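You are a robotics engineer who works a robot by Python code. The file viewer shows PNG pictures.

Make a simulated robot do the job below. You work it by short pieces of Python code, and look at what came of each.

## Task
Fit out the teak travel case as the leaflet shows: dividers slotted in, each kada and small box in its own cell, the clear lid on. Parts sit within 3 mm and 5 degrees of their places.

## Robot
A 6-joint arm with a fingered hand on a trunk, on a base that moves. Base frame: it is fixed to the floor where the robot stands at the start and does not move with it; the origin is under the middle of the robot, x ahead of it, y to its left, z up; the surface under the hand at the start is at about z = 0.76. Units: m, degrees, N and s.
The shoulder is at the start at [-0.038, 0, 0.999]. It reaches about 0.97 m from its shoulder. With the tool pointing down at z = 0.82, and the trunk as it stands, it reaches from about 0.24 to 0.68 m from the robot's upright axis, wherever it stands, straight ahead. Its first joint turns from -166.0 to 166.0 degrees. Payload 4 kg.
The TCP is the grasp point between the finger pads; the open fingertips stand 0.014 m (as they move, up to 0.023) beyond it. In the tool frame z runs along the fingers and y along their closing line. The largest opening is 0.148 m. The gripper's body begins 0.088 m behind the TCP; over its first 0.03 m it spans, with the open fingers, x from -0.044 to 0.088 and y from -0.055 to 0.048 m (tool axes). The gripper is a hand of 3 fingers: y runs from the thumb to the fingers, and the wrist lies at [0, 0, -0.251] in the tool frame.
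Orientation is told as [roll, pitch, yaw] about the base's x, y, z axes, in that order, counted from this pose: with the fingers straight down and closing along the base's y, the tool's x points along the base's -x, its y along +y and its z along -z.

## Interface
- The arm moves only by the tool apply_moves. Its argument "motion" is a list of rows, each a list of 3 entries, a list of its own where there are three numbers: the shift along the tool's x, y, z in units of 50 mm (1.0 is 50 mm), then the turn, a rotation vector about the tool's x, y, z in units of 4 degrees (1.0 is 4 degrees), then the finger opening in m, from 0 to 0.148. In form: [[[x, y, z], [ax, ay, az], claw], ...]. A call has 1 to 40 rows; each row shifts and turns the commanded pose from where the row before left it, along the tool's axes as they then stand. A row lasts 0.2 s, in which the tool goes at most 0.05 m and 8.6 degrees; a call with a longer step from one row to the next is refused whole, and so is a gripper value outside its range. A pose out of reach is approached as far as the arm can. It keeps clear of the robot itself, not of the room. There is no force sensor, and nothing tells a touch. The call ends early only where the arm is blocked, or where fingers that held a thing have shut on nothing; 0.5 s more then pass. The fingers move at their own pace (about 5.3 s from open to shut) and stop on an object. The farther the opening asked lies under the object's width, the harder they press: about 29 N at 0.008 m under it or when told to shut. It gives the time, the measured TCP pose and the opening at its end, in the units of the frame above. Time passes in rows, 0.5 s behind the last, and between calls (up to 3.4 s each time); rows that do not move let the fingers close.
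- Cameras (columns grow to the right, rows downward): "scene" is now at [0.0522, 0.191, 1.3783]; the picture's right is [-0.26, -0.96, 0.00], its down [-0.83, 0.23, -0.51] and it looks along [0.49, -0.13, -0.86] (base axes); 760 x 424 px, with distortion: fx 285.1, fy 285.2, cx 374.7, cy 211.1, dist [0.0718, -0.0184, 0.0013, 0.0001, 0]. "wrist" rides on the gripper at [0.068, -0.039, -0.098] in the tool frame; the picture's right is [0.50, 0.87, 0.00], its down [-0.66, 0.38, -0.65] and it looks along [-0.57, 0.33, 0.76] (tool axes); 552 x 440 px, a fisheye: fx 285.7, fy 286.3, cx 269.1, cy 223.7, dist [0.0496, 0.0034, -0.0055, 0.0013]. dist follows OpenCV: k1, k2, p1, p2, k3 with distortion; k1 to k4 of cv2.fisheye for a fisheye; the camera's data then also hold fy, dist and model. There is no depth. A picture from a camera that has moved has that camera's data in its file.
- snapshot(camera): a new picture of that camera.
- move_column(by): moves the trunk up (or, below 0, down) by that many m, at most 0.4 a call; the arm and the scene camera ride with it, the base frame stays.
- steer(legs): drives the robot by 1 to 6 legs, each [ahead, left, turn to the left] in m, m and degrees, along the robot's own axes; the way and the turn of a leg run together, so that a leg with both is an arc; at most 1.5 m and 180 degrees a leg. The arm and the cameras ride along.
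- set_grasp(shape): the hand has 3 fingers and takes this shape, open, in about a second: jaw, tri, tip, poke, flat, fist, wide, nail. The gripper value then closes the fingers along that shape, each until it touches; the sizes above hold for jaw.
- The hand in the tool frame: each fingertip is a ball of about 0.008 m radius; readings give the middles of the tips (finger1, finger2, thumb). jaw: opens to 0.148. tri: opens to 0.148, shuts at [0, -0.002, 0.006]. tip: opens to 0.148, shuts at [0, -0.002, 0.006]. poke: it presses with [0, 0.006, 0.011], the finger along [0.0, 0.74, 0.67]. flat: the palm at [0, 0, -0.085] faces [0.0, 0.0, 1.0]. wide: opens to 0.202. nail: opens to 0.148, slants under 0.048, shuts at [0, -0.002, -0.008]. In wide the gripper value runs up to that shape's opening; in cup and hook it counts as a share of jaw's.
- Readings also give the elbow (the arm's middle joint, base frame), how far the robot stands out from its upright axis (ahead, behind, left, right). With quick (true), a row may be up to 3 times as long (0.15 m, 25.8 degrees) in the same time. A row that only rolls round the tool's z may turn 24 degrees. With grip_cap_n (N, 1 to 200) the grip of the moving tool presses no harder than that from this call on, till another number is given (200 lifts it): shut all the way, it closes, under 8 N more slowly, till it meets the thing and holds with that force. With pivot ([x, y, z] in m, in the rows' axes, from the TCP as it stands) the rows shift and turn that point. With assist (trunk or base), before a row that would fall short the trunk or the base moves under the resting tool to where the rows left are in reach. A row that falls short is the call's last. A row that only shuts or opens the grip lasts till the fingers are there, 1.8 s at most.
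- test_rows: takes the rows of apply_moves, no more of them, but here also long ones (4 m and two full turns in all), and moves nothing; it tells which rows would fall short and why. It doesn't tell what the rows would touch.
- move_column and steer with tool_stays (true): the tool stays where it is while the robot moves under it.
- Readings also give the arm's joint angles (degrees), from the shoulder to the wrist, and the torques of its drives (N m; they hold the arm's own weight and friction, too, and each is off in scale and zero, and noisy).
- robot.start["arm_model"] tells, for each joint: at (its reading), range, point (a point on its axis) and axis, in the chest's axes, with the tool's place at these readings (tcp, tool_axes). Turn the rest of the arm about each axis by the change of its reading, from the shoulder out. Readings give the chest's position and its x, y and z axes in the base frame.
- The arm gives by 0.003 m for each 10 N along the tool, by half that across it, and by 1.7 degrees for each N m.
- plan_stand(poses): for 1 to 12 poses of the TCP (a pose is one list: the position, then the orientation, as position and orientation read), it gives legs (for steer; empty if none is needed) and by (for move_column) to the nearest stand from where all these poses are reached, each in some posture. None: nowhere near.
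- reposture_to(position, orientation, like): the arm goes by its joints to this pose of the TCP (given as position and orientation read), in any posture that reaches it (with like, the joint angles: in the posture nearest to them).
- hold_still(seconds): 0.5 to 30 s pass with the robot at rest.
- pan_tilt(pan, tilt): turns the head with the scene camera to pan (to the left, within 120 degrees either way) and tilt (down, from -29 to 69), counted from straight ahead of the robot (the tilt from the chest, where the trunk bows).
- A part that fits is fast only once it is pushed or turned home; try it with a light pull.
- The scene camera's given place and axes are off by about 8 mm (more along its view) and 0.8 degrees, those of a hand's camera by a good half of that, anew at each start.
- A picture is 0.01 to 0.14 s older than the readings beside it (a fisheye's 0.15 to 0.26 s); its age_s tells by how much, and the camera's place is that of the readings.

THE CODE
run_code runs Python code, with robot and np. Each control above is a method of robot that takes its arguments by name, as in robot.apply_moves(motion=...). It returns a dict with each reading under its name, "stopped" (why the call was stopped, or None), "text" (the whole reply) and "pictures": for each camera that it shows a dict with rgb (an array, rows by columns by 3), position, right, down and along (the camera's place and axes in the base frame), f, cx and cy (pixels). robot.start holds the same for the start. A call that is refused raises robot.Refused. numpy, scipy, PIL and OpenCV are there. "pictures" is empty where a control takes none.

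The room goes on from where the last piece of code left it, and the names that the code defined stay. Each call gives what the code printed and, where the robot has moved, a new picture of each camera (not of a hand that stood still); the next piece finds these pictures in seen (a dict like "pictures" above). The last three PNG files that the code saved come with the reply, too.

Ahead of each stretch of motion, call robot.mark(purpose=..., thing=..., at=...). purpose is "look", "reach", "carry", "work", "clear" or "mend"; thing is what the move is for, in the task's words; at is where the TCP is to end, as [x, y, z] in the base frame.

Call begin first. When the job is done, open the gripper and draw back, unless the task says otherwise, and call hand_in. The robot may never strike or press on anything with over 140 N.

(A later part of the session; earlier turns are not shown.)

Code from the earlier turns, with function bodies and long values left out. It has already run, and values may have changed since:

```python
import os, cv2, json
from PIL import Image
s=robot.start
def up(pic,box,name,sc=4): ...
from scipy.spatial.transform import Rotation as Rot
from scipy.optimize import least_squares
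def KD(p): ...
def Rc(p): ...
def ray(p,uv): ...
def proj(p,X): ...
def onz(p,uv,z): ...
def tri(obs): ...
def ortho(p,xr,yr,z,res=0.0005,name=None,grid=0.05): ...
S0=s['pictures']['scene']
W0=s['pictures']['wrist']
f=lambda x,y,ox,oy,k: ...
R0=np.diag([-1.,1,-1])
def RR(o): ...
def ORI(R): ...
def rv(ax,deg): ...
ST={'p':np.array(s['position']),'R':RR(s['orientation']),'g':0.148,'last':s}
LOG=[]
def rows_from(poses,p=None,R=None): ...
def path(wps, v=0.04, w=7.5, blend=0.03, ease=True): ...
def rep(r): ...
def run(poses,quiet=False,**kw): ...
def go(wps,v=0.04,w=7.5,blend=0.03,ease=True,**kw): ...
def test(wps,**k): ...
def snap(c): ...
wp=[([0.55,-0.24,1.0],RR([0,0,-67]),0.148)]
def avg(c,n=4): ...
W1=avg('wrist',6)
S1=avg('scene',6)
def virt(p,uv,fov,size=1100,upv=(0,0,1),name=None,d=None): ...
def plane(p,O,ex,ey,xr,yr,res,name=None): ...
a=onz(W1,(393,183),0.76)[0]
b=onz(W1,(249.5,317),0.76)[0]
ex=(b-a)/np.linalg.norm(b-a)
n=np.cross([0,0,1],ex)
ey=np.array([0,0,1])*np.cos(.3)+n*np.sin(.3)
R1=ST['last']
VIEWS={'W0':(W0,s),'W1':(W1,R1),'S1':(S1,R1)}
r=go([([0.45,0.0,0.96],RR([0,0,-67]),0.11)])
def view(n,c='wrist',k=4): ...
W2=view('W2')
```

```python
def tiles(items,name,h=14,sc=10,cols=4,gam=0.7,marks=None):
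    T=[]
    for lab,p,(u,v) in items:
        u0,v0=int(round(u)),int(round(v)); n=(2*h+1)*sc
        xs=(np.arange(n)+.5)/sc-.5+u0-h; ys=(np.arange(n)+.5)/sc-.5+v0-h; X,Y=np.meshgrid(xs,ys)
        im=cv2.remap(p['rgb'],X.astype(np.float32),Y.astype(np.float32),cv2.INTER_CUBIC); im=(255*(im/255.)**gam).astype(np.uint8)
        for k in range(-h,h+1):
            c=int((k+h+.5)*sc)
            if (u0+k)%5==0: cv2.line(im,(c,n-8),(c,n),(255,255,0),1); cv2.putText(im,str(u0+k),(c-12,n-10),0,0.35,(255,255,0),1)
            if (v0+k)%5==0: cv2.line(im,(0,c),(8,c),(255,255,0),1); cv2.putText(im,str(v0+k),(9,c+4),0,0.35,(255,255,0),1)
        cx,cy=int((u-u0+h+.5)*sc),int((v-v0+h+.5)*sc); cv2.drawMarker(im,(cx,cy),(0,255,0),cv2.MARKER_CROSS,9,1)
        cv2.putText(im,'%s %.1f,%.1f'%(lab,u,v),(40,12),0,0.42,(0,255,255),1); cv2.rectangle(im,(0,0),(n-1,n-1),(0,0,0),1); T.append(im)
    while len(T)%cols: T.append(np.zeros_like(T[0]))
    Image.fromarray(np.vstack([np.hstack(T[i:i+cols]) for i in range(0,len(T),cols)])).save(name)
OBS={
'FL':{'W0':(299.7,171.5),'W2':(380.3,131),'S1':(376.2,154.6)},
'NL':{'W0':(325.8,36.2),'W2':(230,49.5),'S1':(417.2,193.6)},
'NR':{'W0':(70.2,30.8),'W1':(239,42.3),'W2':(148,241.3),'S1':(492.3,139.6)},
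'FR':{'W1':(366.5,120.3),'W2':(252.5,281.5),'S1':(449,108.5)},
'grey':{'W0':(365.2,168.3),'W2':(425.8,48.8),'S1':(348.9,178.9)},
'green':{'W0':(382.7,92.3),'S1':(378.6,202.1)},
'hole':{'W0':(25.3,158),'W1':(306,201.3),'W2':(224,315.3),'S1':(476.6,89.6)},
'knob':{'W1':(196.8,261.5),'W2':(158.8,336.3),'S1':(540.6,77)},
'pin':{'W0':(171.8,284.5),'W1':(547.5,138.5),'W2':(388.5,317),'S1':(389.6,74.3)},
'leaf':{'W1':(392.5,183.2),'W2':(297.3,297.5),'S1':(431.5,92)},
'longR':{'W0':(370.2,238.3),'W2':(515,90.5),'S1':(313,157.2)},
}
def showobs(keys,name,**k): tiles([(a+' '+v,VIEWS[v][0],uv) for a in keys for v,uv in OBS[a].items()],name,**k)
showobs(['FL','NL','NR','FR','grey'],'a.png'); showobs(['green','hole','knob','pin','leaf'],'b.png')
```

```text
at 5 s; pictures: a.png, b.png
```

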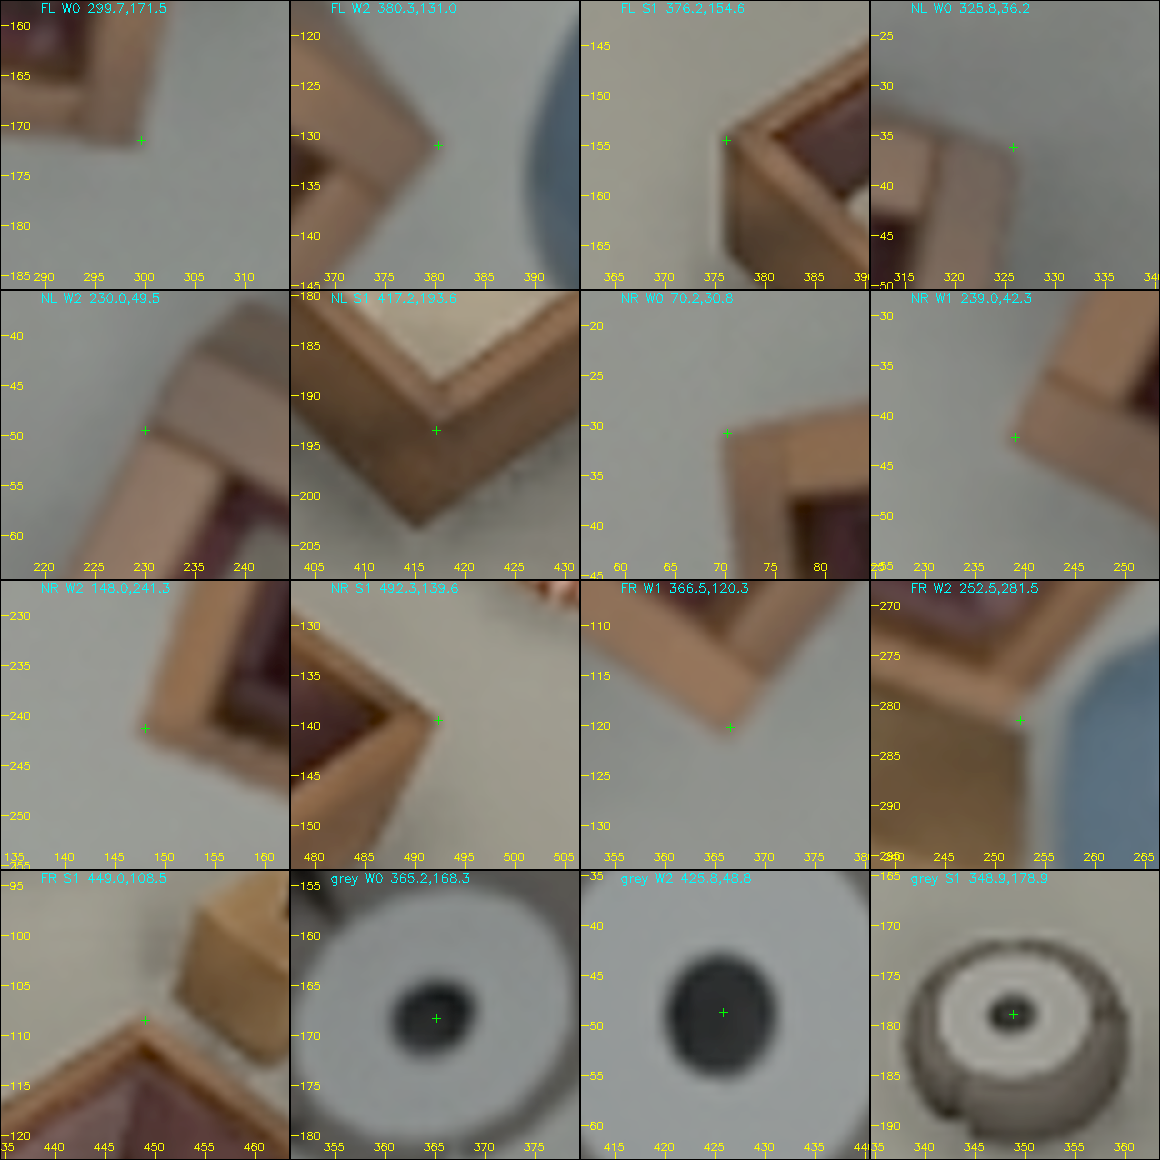

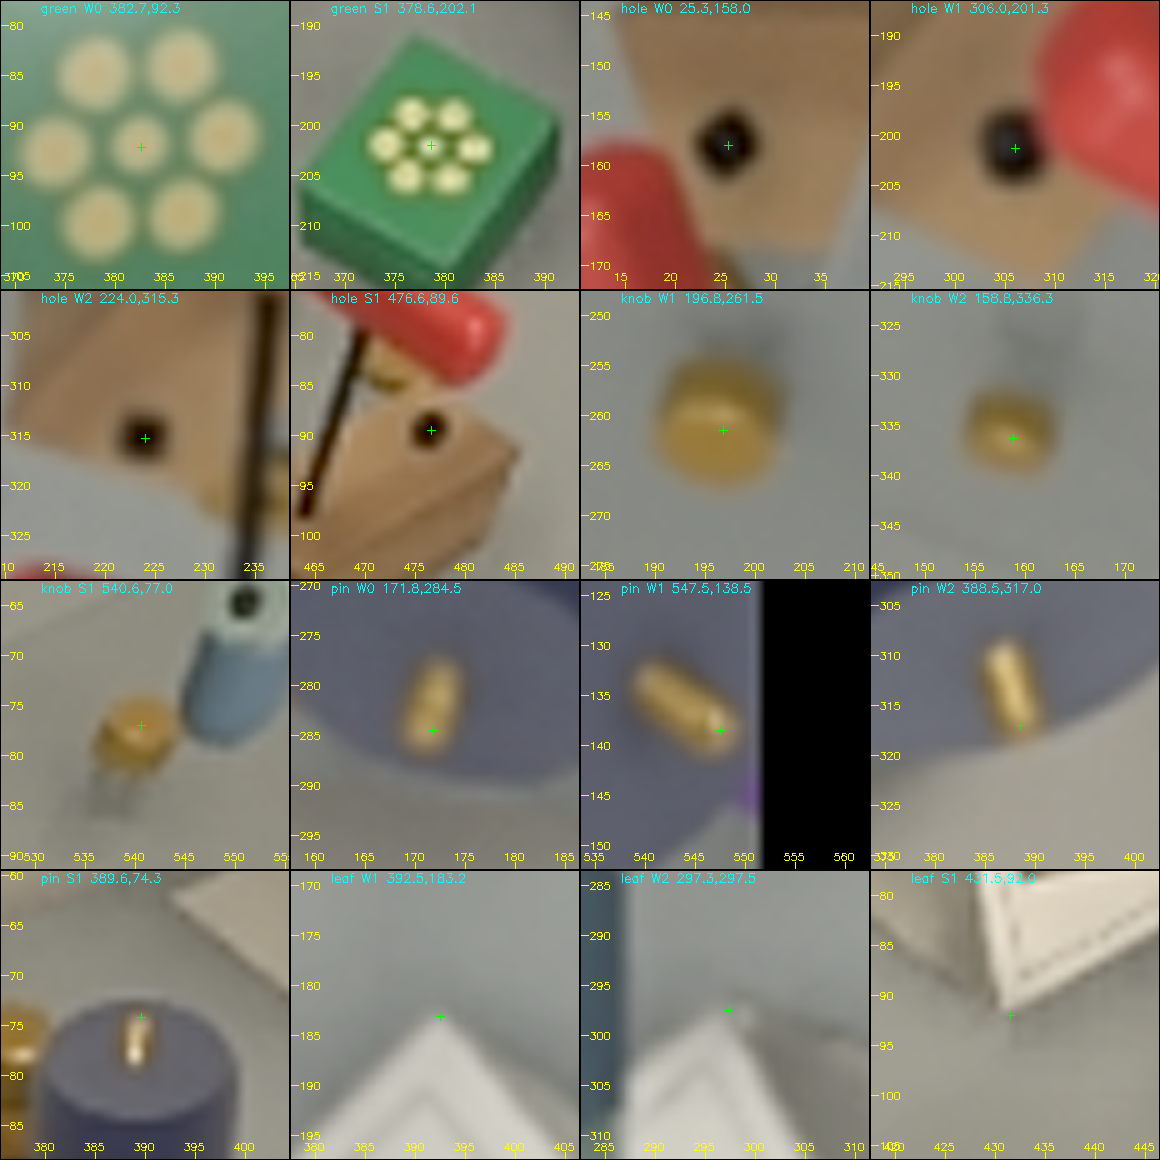

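```python
OBS={
'FL':{'W0':(299.7,172.4),'W2':(380.5,130.7),'S1':(376.0,153.8)},
'NL':{'W2':(234.6,41.2),'S1':(417.2,192.9)},
'NR':{'W0':(69.5,30.8),'W1':(237.8,42.6),'W2':(147.1,242.2),'S1':(492.3,139.4)},
'FR':{'W1':(366.6,121.6),'W2':(251.9,280.8),'S1':(448.7,108.0)},
'grey':{'W0':(364.7,168.4),'W2':(425.6,48.9),'S1':(348.8,178.9)},
'green':{'W0':(382.5,92.2),'S1':(378.6,202.1)},
'hole':{'W0':(25.2,158),'W1':(305.8,201.2),'W2':(223.7,315.2),'S1':(476.4,89.6)},
'knob':{'W1':(196.0,263.2),'W2':(158.2,336.8),'S1':(540.7,76.7)},
'pin':{'W0':(171.7,282),'W1':(544.3,136.4),'W2':(387.7,313.6),'S1':(389.2,76.3)},
'leaf':{'W1':(392.6,183.0),'S1':(430.8,92)},
}
NOMW={}
def _nom():
    a=[];b=[]
    for n,(p,r) in VIEWS.items():
        if n[0]=='W':
            R=RR(r['orientation']); a.append(R.T@(p['position']-r['position'])); b.append(Rc(p)@R)
    return np.array(a),np.array(b)
a,b=_nom(); print(a); print(b)
def corr(p,d,e=None):
    q=dict(p); M=Rc(p); q['position']=p['position']+M.T@d[:3]; M=Rot.from_rotvec(d[3:6]).as_matrix()@M
    if e is not None:
        E=Rot.from_rotvec(e[3:6]).as_matrix(); q['position']=q['position']+e[:3]; M=M@E.T
    q['right'],q['down'],q['along']=M; return q
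CAL={'W':np.zeros(6),'S':np.zeros(6),'E':{}}
def BA(extra=None,nx=0,x0e=None,verbose=True):
    wv=sorted({v for o in OBS.values() for v in o if v[0]=='W'}); keys=[k for k in OBS if len(OBS[k])>1]
    X0=np.array([tri([(VIEWS[v][0],uv) for v,uv in OBS[k].items()])[0] for k in keys])
    def unpack(x):
        cams={v:corr(VIEWS[v][0],x[:6],x[12+6*i:18+6*i]) for i,v in enumerate(wv)}; cams['S1']=corr(VIEWS['S1'][0],x[6:12])
        o=12+6*len(wv); return cams,dict(zip(keys,x[o:o+3*len(keys)].reshape(-1,3))),x[o+3*len(keys):]
    def res(x):
        cams,X,xe=unpack(x); r=[x[:3]/.003,x[3:6]/np.radians(.4),x[6:9]/.007,x[9:12]/np.radians(.7)]
        for i in range(len(wv)): r+=[x[12+6*i:15+6*i]/.0004,x[15+6*i:18+6*i]/np.radians(.08)]
        for k in keys:
            for v,uv in OBS[k].items(): r.append((proj(cams[v],X[k])[0]-uv)/.35)
        z=np.array([X[k][2] for k in('FL','NL','NR','FR')]); r.append((z-z.mean())/.0001); r.append((X['FL']+X['NR']-X['NL']-X['FR'])/.0001)
        r.append([(np.linalg.norm(X['FL']-X['NR'])-np.linalg.norm(X['NL']-X['FR']))/.0001])
        if extra: r+=extra(cams,X,xe,x)
        return np.concatenate(r)
    x0=np.r_[np.zeros(12+6*len(wv)),X0.ravel(),[] if x0e is None else x0e]
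    o=least_squares(res,x0,x_scale=.001,loss='soft_l1',f_scale=2.); cams,X,xe=unpack(o.x); sd=np.sqrt(np.diag(np.linalg.inv(o.jac.T@o.jac)))
    CAL['W']=o.x[:6]; CAL['S']=o.x[6:12]; CAL['E']={v:o.x[12+6*i:18+6*i] for i,v in enumerate(wv)}
    if verbose:
        print('cost',o.cost,'n',len(o.fun)-len(x0)); u=np.r_[[1000]*3,[57.3]*3]
        print('W',o.x[:6]*u,'sd',sd[:6]*u); print('S',o.x[6:12]*u,'sd',sd[6:12]*u)
        for v in wv: print(' ',v,np.round(CAL['E'][v]*u,2))
        for i,k in enumerate(keys): print(k,X[k],np.round(sd[12+6*len(wv)+3*i:][:3]*1000,1),{v:np.round(proj(cams[v],X[k])[0]-uv,1).tolist() for v,uv in OBS[k].items()})
        d=X['FL']-X['NL']; print('case W',np.linalg.norm(d),'L',np.linalg.norm(X['NL']-X['NR']),'yaw',np.degrees(np.arctan2(d[1],d[0])),'c',(X['FL']+X['NR'])/2,'xe',xe)
    return X,xe
def cam(n): return corr(VIEWS[n][0],CAL[n[0]],CAL['E'].get(n))
PT,_=BA()
it=[]
for n in('W0','W2'):
    r=VIEWS[n][1]; c=cam(n)
    for t in r['fingertips']: it.append((n,c,proj(c,np.array(r['position'])+RR(r['orientation'])@t)[0]))
tiles(it,'a.png',h=36,sc=5,cols=3)
```

```text
[[ 0.0681 -0.0397 -0.0975]
 [ 0.0685 -0.0396 -0.098 ]
 [ 0.067  -0.0396 -0.0975]]
[[[ 0.5028  0.8644  0.0011]
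  [-0.6542  0.3814 -0.6531]
  [-0.5649  0.3277  0.7573]]

 [[ 0.4988  0.8667  0.0003]
  [-0.6554  0.3775 -0.6542]
  [-0.5671  0.3261  0.7564]]

 [[ 0.5007  0.8656  0.0009]
  [-0.6546  0.3793 -0.654 ]
  [-0.5664  0.3268  0.7565]]]
cost 11.993939763324786 n 38
W [ 0.3393  4.4748  2.3102  0.4273  0.1248 -0.0018] sd [0.859  2.3185 2.5657 0.1295 0.1651 0.1505]
S [-10.295    1.1079   4.1435   0.5977   0.1471  -0.5255] sd [2.868  3.3631 3.8847 0.2471 0.2173 0.1861]
  W0 [-0.03  0.06  0.27  0.   -0.03 -0.03]
  W1 [ 0.1   0.   -0.29  0.01  0.02  0.07]
  W2 [-0.08 -0.09  0.03  0.   -0.01 -0.04]
FL [0.5341 0.0675 0.8096] [1.  1.  3.5] {'W0': [-0.2, 0.1], 'W2': [0.2, 0.1], 'S1': [-0.0, -0.1]}
NL [0.391  0.006  0.8096] [0.8 0.8 3.5] {'W2': [-0.2, -0.3], 'S1': [0.2, -0.1]}
NR [ 0.4955 -0.2374  0.8096] [0.9 0.9 3.5] {'W0': [0.0, -0.0], 'W1': [0.0, 0.3], 'W2': [0.3, -0.2], 'S1': [-0.2, -0.1]}
FR [ 0.6386 -0.1759  0.8096] [1.1 1.1 3.5] {'W1': [-0.2, -0.5], 'W2': [-0.1, 0.3], 'S1': [-0.1, -0.1]}
grey [0.4959 0.1508 0.7809] [1.2 1.3 4. ] {'W0': [0.2, 0.0], 'W2': [-0.1, 0.1], 'S1': [-0.0, 0.2]}
green [0.4035 0.0979 0.7891] [1.  1.1 3.9] {'W0': [-0.0, -0.0], 'S1': [-0.0, -0.0]}
hole [ 0.6997 -0.2924  0.7981] [1.8 1.6 3.8] {'W0': [-0.3, -0.2], 'W1': [0.2, 0.1], 'W2': [0.0, -0.2], 'S1': [-0.1, -0.0]}
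knob [ 0.71   -0.5184  0.7832] [2.9 3.8 4.6] {'W1': [0.2, -0.1], 'W2': [0.0, 0.2], 'S1': [0.4, 0.2]}
pin [ 0.7059 -0.0173  0.8933] [1.4 1.2 3.5] {'W0': [0.3, 0.2], 'W1': [-0.1, 0.1], 'W2': [-0.2, 0.0], 'S1': [0.0, 0.2]}
leaf [ 0.7706 -0.1806  0.7637] [2.5 1.5 4.4] {'W1': [-0.1, -0.0], 'S1': [-0.1, -0.1]}
case W 0.155745942871917 L 0.2648859017092756 yaw 23.236049927248867 c [ 0.5148 -0.0849  0.8096] xe []
at 5 s; pictures: a.png
```

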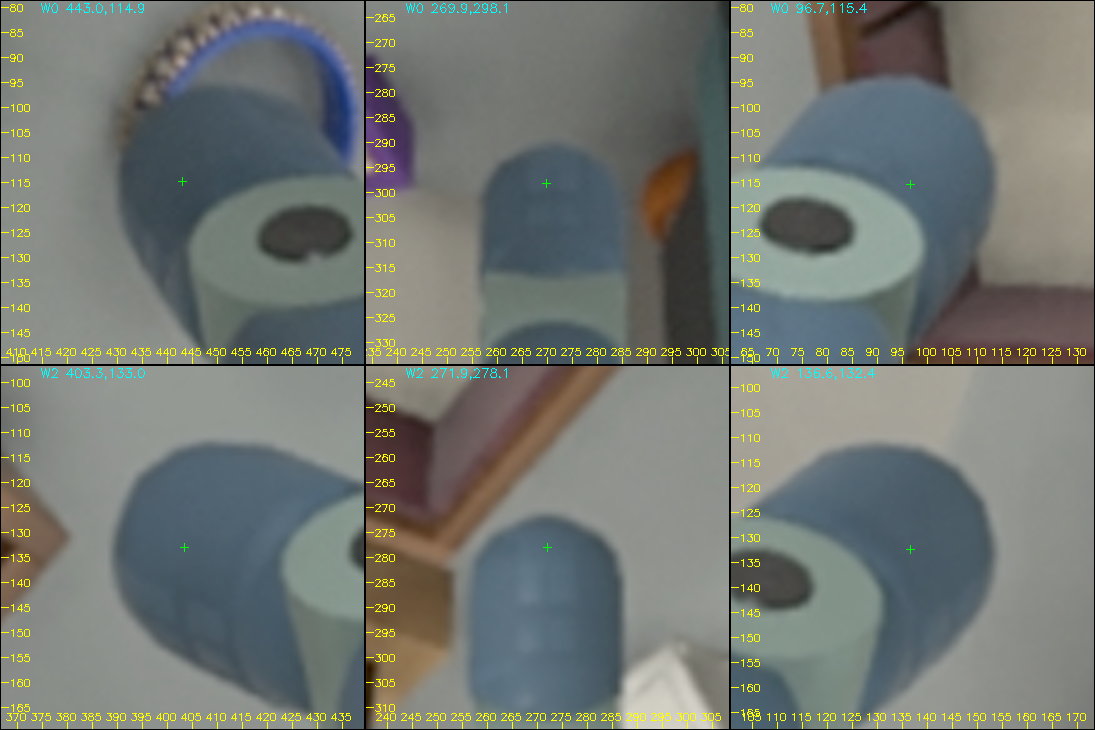

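```python
S=cam('S1')
print(tri([(cam(v),uv) for v,uv in {'W0':(370.2,238.3),'W2':(515,90.5),'S1':(313,157.2)}.items()]))
for n,uv in {'BL':(222,202),'BR':(329,145),'long bl':(229,215),'long br':(315,167),'case NL bottom':(415.3,203.3)}.items(): print(n,onz(S,uv,0.76))
a=onz(S,(220.5,206.5),0.80)[0]; b=onz(S,(313,157.2),0.80)[0]; print(a,b,np.degrees(np.arctan2(*(b-a)[1::-1])))
Lc=(a+b)/2; N=np.array([np.cos(np.radians(23.2)),np.sin(np.radians(23.2)),0]); T=np.cross([0,0,1],N); Z=np.array([0,0,1.])
Rg=rv(T,-8)@RR([0,0,-66.8]); print(Rg[:,2],ORI(Rg))
hov=Lc-0.035*N+0.075*Z
wp=[(hov-0.04*T-0.02*N+0.02*Z,Rg,0.03),(hov,Rg,0.024)]
print(hov); test(wp,v=0.03)
```

```text
(array([0.5744, 0.2264, 0.8034]), [0.0014645444822355166, 0.0005010810323701848, 0.0017383117543193238])
BL [[0.5277 0.4691 0.76  ]]
BR [[0.6436 0.1762 0.76  ]]
long bl [[0.4846 0.4537 0.76  ]]
long br [[0.5758 0.2283 0.76  ]]
case NL bottom [[0.392  0.0048 0.76  ]]
[0.4852 0.455  0.8   ] [0.5752 0.2259 0.8   ] -68.55110729084207
[ 0.1279  0.0548 -0.9903] [  8.    0.  -66.8]
[0.4981 0.3267 0.875 ]
every row is in reach
fingertips at the last pose, as now bent (base frame): [[0.505, 0.388, 0.873], [0.549, 0.289, 0.874], [0.441, 0.302, 0.861]]
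at 5 s; pictures: scene, wrist
```

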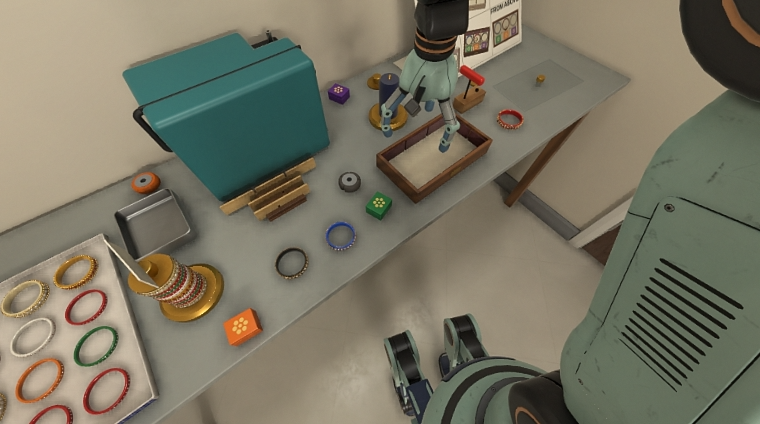

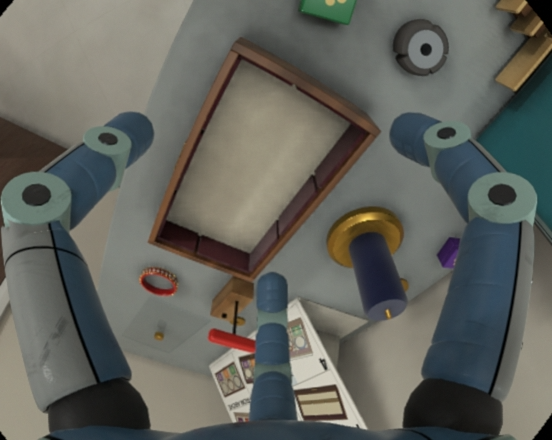

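```python
def NT(deg): n=np.array([np.cos(np.radians(deg)),np.sin(np.radians(deg)),0]); return n,np.cross(Z,n)
Nr,Tr=NT(21.5)
Rg=RR([8,0,-68.5]); hov=Lc-0.03*Nr+0.07*Z
robot.mark(purpose='reach',thing='long divider',at=hov.tolist())
r=go([(hov-0.04*Tr-0.02*Nr+0.03*Z,Rg,0.024),(hov,Rg,0.024)],v=0.028)
W3=view('W3'); S3=view('S3','scene'); rep(VIEWS['W3'][1])
up(W3,(0,0,552,440),'a.png',2); up(S3,(170,40,390,260),'b.png',5)
```

```text
t 8.4 stopped None pos [0.5011, 0.3269, 0.8692] ori [7.9, -0.3, -68.4] gap 0.022
  cmd [0.5023 0.3295 0.87  ] [  8.    0.  -68.5] err mm [-1.2 -2.6 -0.8]
  tips [[0.0165, 0.0089, 0.0062], [-0.0152, 0.0082, 0.0064], [0.0008, -0.0206, 0.0055]] 
  q [-33.8, 32.1, 0.0, 77.5, -10.1, 53.6, 16.7] tq [-2.68, -22.47, 0.73, -6.72, 0.13, -0.24, -0.15] base [-0.0005, 0.0036, -0.2] trunk [-0.148, 0.169]
t 8.4 stopped None pos [0.5011, 0.3269, 0.8692] ori [7.9, -0.3, -68.4] gap 0.022
  cmd [0.5023 0.3295 0.87  ] [  8.    0.  -68.5] err mm [-1.2 -2.6 -0.8]
  tips [[0.0165, 0.0089, 0.0062], [-0.0152, 0.0082, 0.0064], [0.0008, -0.0206, 0.0055]] 
  q [-33.8, 32.1, 0.0, 77.5, -10.1, 53.6, 16.7] tq [-2.68, -22.47, 0.73, -6.72, 0.13, -0.24, -0.15] base [-0.0005, 0.0036, -0.2] trunk [-0.148, 0.169]
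at 8 s; pictures: scene, wrist, a.png, b.png
```

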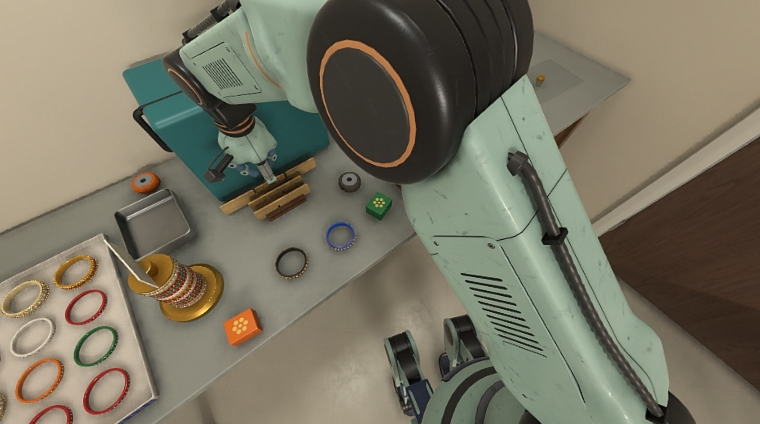

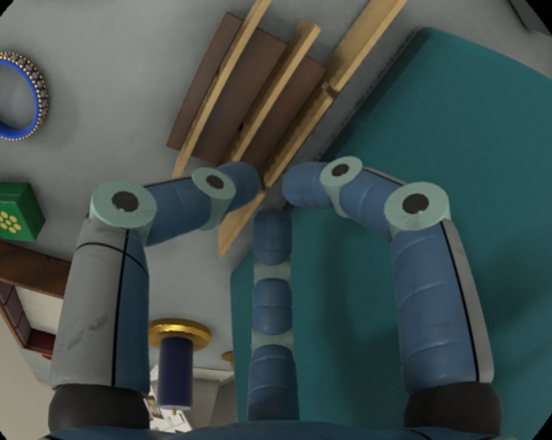

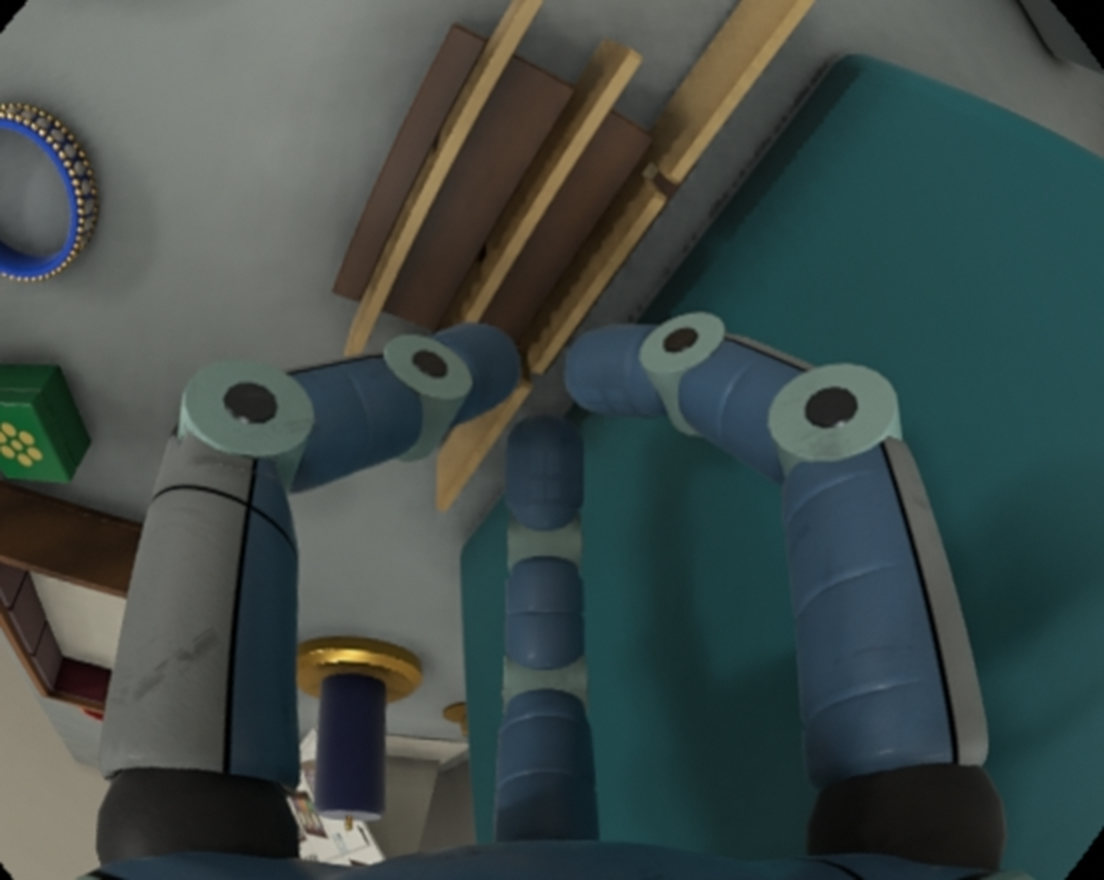

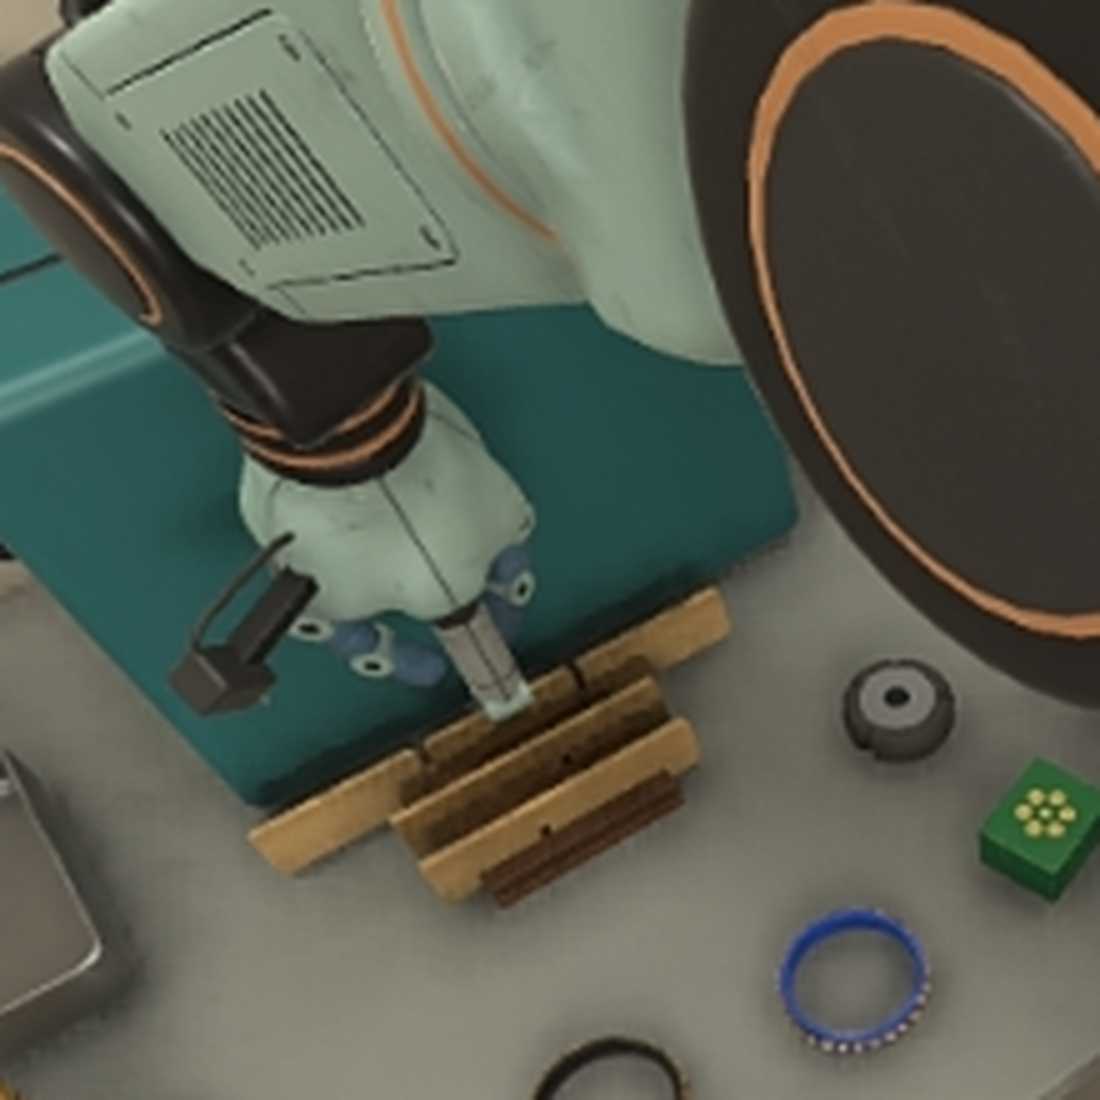

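```python
a,b=_nom(); CP=a.mean(0); u_,_,vt_=np.linalg.svd(b.mean(0)); CR=u_@vt_; print(a,CP,CR)
def toolcam(n):
    p=dict(VIEWS[n][0]); p['position']=CP.copy(); p['right'],p['down'],p['along']=CR; return corr(p,CAL['W'])
def onplane(p,uv,n,d):
    r_=ray(p,uv); t=(d-p['position']@n)/(r_@n); return p['position']+r_*t[:,None]
tc=toolcam('W3')
print('hubs W3',onplane(tc,[(214.2,181.5),(124.7,201.2)],np.array([1.,0,0]),0.0095))
print('hubs W2',onplane(tc,[(107.5,138.7),(36,194.3)],np.array([1.,0,0]),0.0095))
print('hubs W0',onplane(tc,[(75.8,124),(54,193.8)],np.array([1.,0,0]),0.0095))
print('ball',onplane(tc,[(240,181),(133,131.5),(93,114.5)],np.array([1.,0,0]),0.0))
up(W3,(150,0,450,270),'a.png',4)
c=cam('W3'); plane(c,Lc,-Tr,Nr,(-0.14,0.14),(-0.09,0.07),0.00025,'b.png');
plane(cam('S1'),Lc,-Tr,Nr,(-0.14,0.14),(-0.09,0.07),0.00025,'c.png');
```

```text
[[ 0.0681 -0.0397 -0.0975]
 [ 0.0685 -0.0396 -0.098 ]
 [ 0.067  -0.0396 -0.0975]
 [ 0.0701 -0.0381 -0.0978]] [ 0.0685 -0.0393 -0.0977] [[ 0.5006  0.8657  0.0009]
 [-0.6547  0.3793 -0.6539]
 [-0.5664  0.3268  0.7566]]
hubs W3 [[ 0.0095 -0.0267 -0.0173]
 [ 0.0095 -0.0489 -0.0428]]
hubs W2 [[ 0.0095 -0.0654 -0.0196]
 [ 0.0095 -0.0696 -0.0529]]
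hubs W0 [[ 0.0095 -0.0781 -0.0191]
 [ 0.0095 -0.0658 -0.0504]]
ball [[ 0.     -0.0142  0.0053]
 [ 0.     -0.0645  0.0062]
 [ 0.     -0.0837  0.006 ]]
at 8 s; pictures: a.png, b.png, c.png
```

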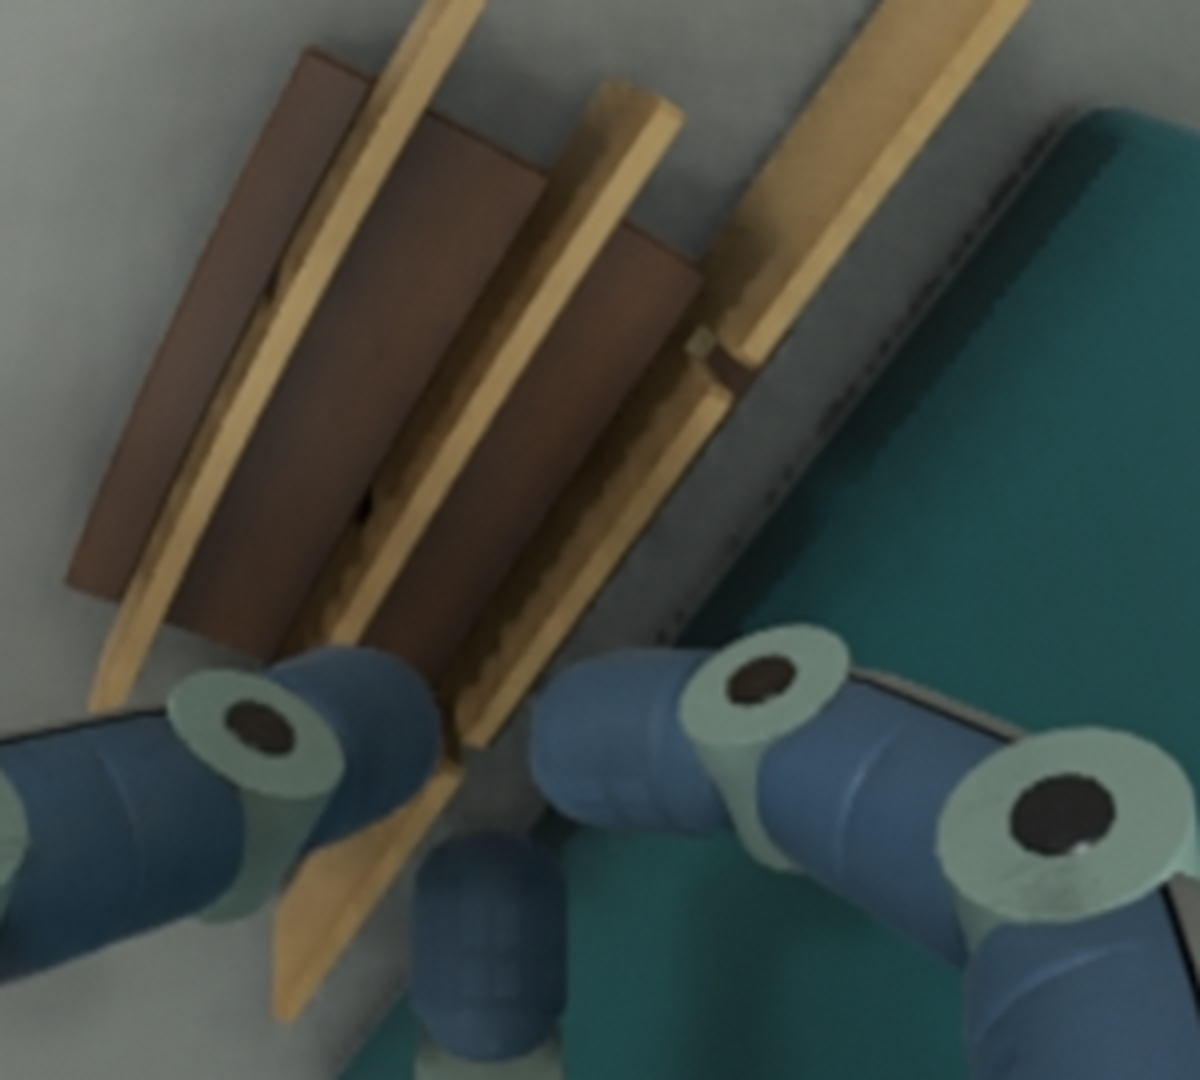

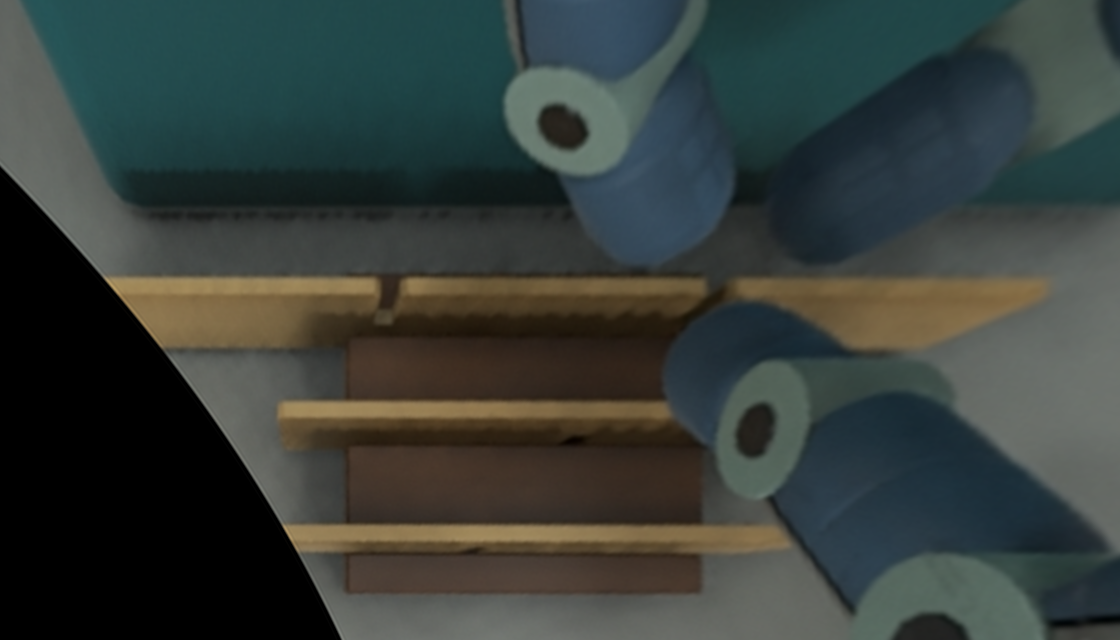

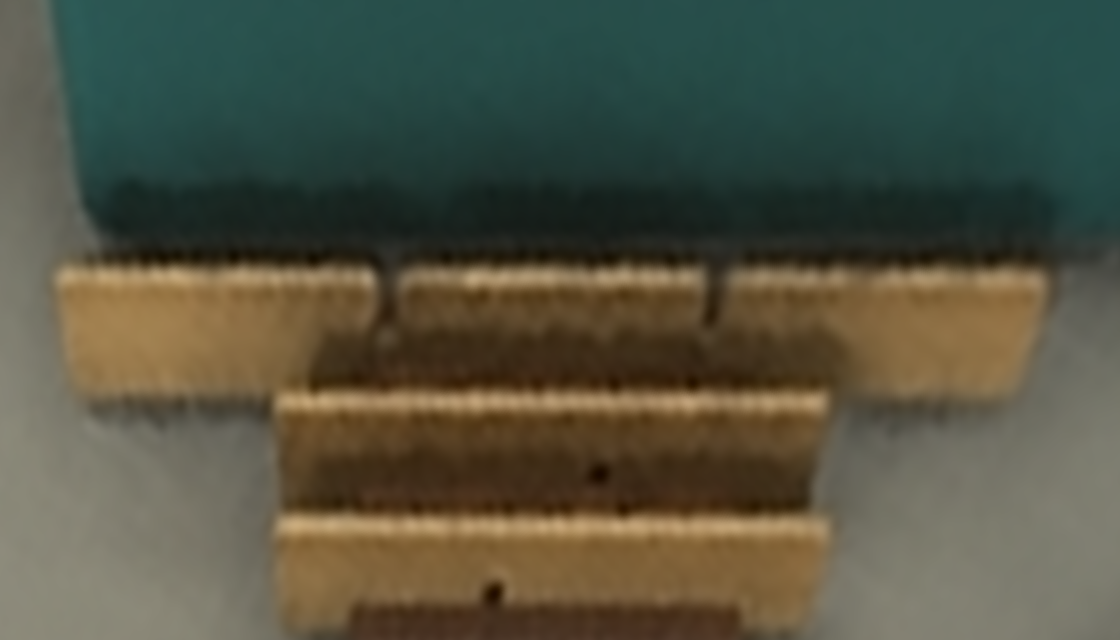

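```python
W3b=view('W3b'); rep(VIEWS['W3b'][1]); print(W3b['position'],W3['position'])
def overlay(p,box,sc,segs=(),pts=(),balls=(),name=None,gam=0.75):
    im=Image.fromarray(p['rgb']).crop(box); im=np.array(im.resize((im.width*sc,im.height*sc),Image.BICUBIC)); im=(255*(im/255.)**gam).astype(np.uint8)
    px=lambda X:np.round(((proj(p,X)-box[:2]+.5)*sc-.5)*16).astype(np.int32)
    for sg in segs:
        col=sg[2] if len(sg)>2 else (0,255,0); cv2.polylines(im,[px(np.linspace(sg[0],sg[1],25))],False,col,1,cv2.LINE_AA,4)
    for X in pts: cv2.circle(im,tuple(int(k) for k in px(X)[0]),40,(255,0,255),1,cv2.LINE_AA,4)
    for X,rad in balls:
        d=np.array(X)-p['position']; D=np.linalg.norm(d); d/=D; e1=np.cross(d,[0.3,0.5,1]); e1/=np.linalg.norm(e1); e2=np.cross(d,e1); al=np.arcsin(rad/D); t=np.linspace(0,2*np.pi,60)[:,None]
        cv2.polylines(im,[px(p['position']+d*np.cos(al)+np.sin(al)*(e1*np.cos(t)+e2*np.sin(t)))],True,(255,255,0),1,cv2.LINE_AA,4)
    if name: Image.fromarray(im).save(name)
    return im
overlay(toolcam('W3b'),(180,140,370,290),6,balls=[(t,0.008) for t in VIEWS['W3b'][1]['fingertips']],name='a.png');
print(VIEWS['W3b'][1]['text'])
```

```text
t 8.4 stopped None pos [0.5011, 0.3269, 0.8692] ori [7.9, -0.3, -68.4] gap 0.022
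  cmd [0.5023 0.3295 0.87  ] [  8.    0.  -68.5] err mm [-1.2 -2.6 -0.8]
  tips [[0.0165, 0.0089, 0.0062], [-0.0152, 0.0082, 0.0064], [0.0008, -0.0206, 0.0055]] 
  q [-33.8, 32.1, 0.0, 77.5, -10.1, 53.6, 16.7] tq [-2.68, -22.47, 0.73, -6.72, 0.13, -0.24, -0.15] base [-0.0005, 0.0036, -0.2] trunk [-0.148, 0.169]
[0.4275 0.3737 0.9605] [0.4275 0.3737 0.9605]
time_s: 8.4
position: [0.5011, 0.3269, 0.8692]
orientation: [7.9, -0.3, -68.4]
finger_gap: 0.022
shape: jaw
fingertips: [[0.0165, 0.0089, 0.0062], [-0.0152, 0.0082, 0.0064], [0.0008, -0.0206, 0.0055]]
joint angles: [-33.8, 32.1, 0.0, 77.5, -10.1, 53.6, 16.7]
joint torques: [-2.68, -22.47, 0.73, -6.72, 0.13, -0.24, -0.15]
elbow: [0.2075, 0.1311, 1.2553]
joints allow a turn about the tool's z of: [150.0, -190.0]
trunk travel left (down, up): [-0.148, 0.169]
robot x, y, heading: [-0.0005, 0.0036, -0.2]
stands out: [0.55, 0.316, 0.397, 0.26]
chest position: [-0.0651, -0.0009, 1.0051]
chest axes: [[0.9805, 0.0, -0.1967], [0.0, 1.0, -0.0001], [0.1967, 0.0001, 0.9805]]
head pan, tilt: [-15.2, 59.4]
at 8 s; pictures: a.png
```

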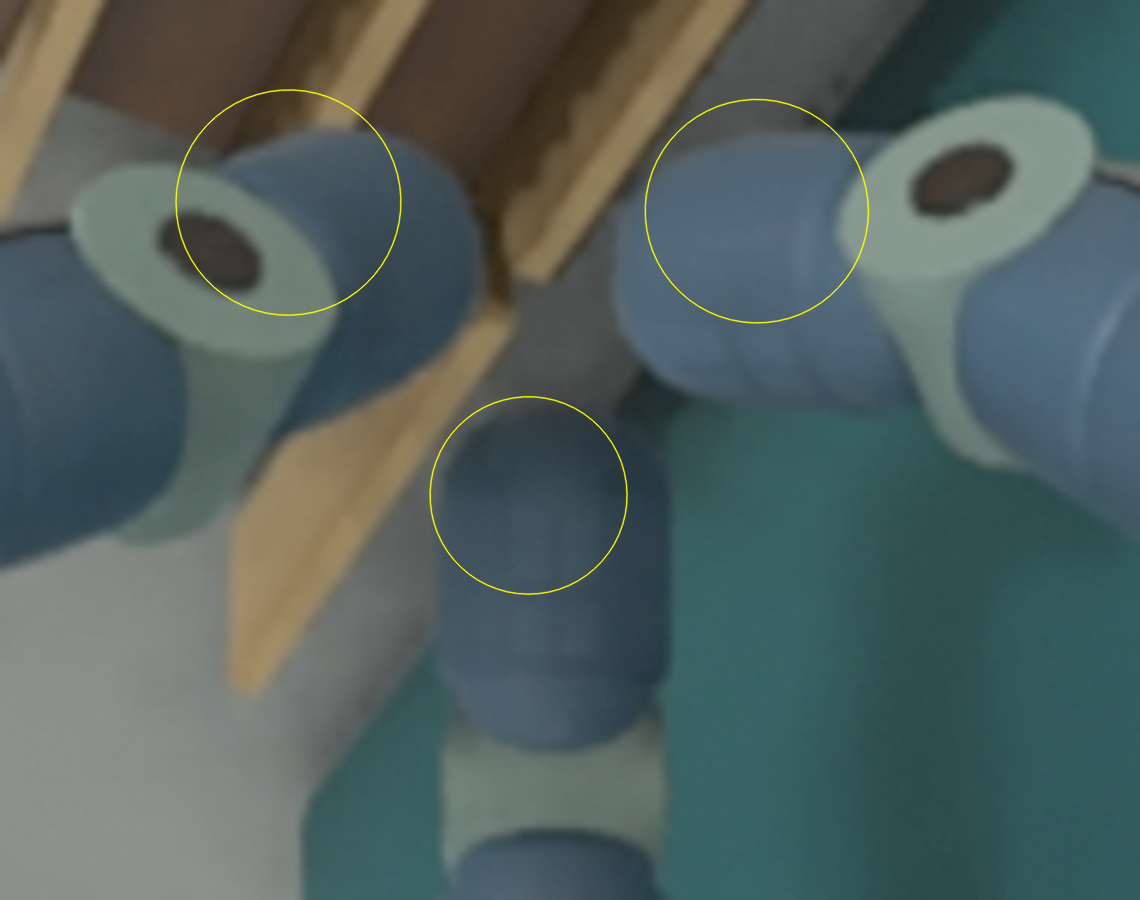

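```python
r=robot.hold_still(seconds=0.5); rep(r)
W3b=view('W3b'); print(W3b['position'],W3['position'],W3b['age_s'])
overlay(toolcam('W3b'),(180,140,370,290),6,balls=[(t,0.008) for t in VIEWS['W3b'][1]['fingertips']],name='a.png');
```

```text
t 8.9 stopped None pos [0.5011, 0.327, 0.8692] ori [7.9, -0.2, -68.4] gap 0.0224
  cmd [0.5023 0.3295 0.87  ] [  8.    0.  -68.5] err mm [-1.2 -2.5 -0.8]
  tips [[0.0173, 0.0101, 0.0058], [-0.0171, 0.0106, 0.0061], [0.0008, -0.0206, 0.0055]] 
  q [-33.8, 32.1, 0.0, 77.6, -10.0, 53.5, 16.6] tq [-2.76, -22.34, 0.85, -6.88, 0.06, -0.25, -0.12] base [-0.0005, 0.0036, -0.2] trunk [-0.148, 0.169]
[0.4274 0.3736 0.9605] [0.4275 0.3737 0.9605] 0.23
at 9 s; pictures: scene, wrist, a.png
```

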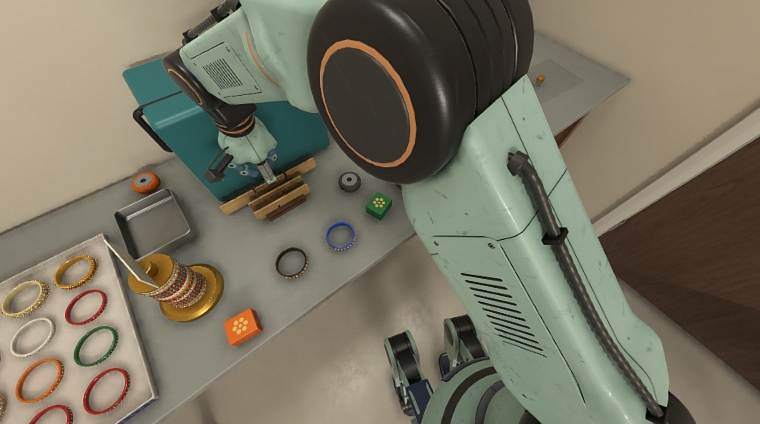

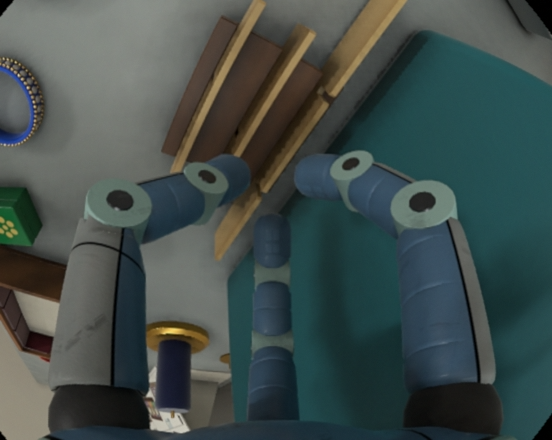

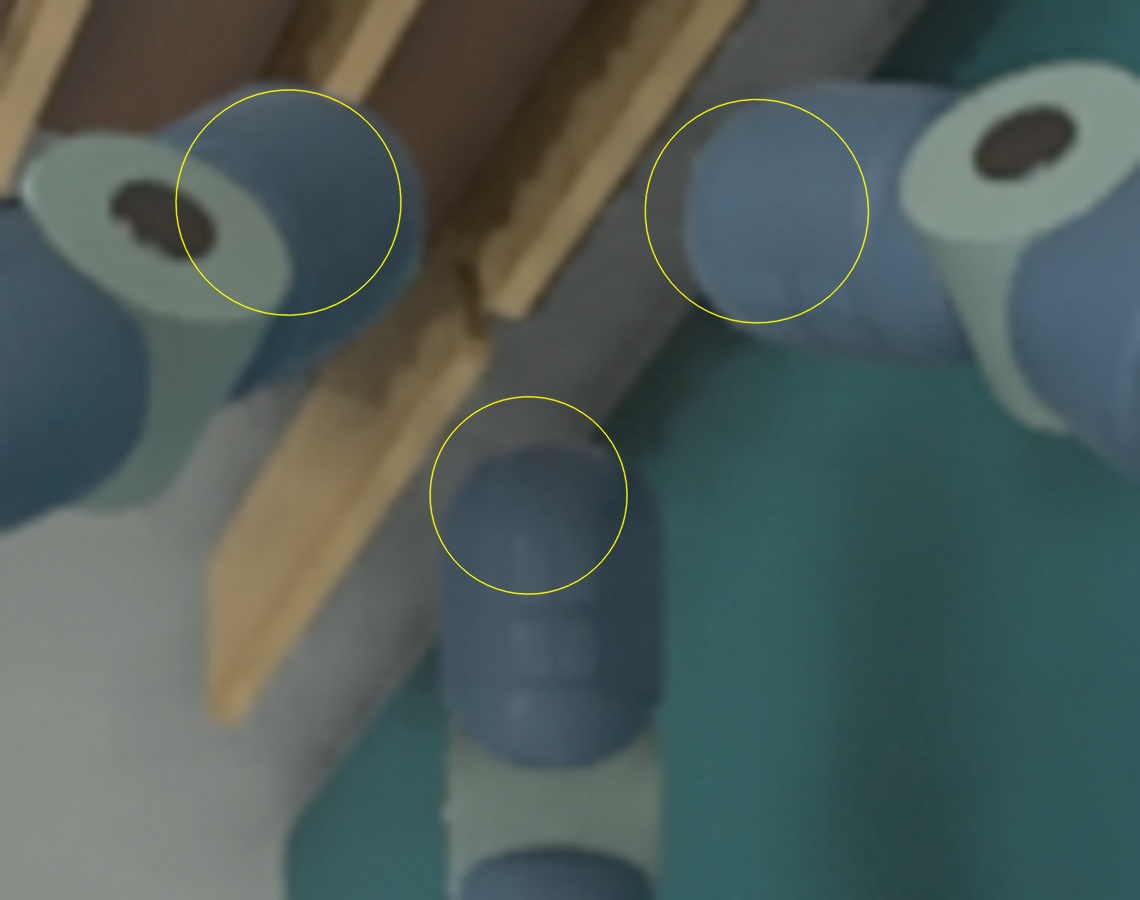

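```python
rep(VIEWS['W3b'][1]); W3b=view('W3b'); rep(VIEWS['W3b'][1])
VIEWS['W3']=VIEWS.pop('W3b'); W3=VIEWS['W3'][0]
c=cam('W3')
up(W3,(150,0,450,270),'a.png',4)
P_=lambda a,b,z=0.8: Lc-Tr*a+Nr*b+Z*(z-0.8)
it=[]
for n in('W0','W2','W3','S1'):
    it.append(('longR '+n,cam(n),proj(cam(n),P_(0.123,0.0))[0]))
for n in('W0','W2','W3','S1'):
    it.append(('nearR '+n,cam(n),proj(cam(n),P_(0.067,-0.061))[0]))
for n in('W3','S1'):
    it.append(('midL '+n,cam(n),proj(cam(n),P_(-0.071,-0.03))[0]))
it+=[('pin',c,proj(c,PT['pin'])[0]),('green',c,proj(c,PT['green'])[0])]
for n in('W3','S1'):
    it.append(('slotL '+n,cam(n),proj(cam(n),P_(-0.042,0))[0]));it.append(('slotR '+n,cam(n),proj(cam(n),P_(0.04,0))[0]))
tiles(it,'b.png')
```

```text
t 8.4 stopped None pos [0.5011, 0.3269, 0.8692] ori [7.9, -0.3, -68.4] gap 0.022
  cmd [0.5023 0.3295 0.87  ] [  8.    0.  -68.5] err mm [-1.2 -2.6 -0.8]
  tips [[0.0165, 0.0089, 0.0062], [-0.0152, 0.0082, 0.0064], [0.0008, -0.0206, 0.0055]] 
  q [-33.8, 32.1, 0.0, 77.5, -10.1, 53.6, 16.7] tq [-2.68, -22.47, 0.73, -6.72, 0.13, -0.24, -0.15] base [-0.0005, 0.0036, -0.2] trunk [-0.148, 0.169]
t 8.4 stopped None pos [0.5011, 0.3269, 0.8692] ori [7.9, -0.3, -68.4] gap 0.022
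  cmd [0.5023 0.3295 0.87  ] [  8.    0.  -68.5] err mm [-1.2 -2.6 -0.8]
  tips [[0.0165, 0.0089, 0.0062], [-0.0152, 0.0082, 0.0064], [0.0008, -0.0206, 0.0055]] 
  q [-33.8, 32.1, 0.0, 77.5, -10.1, 53.6, 16.7] tq [-2.68, -22.47, 0.73, -6.72, 0.13, -0.24, -0.15] base [-0.0005, 0.0036, -0.2] trunk [-0.148, 0.169]
at 9 s; pictures: a.png, b.png
```

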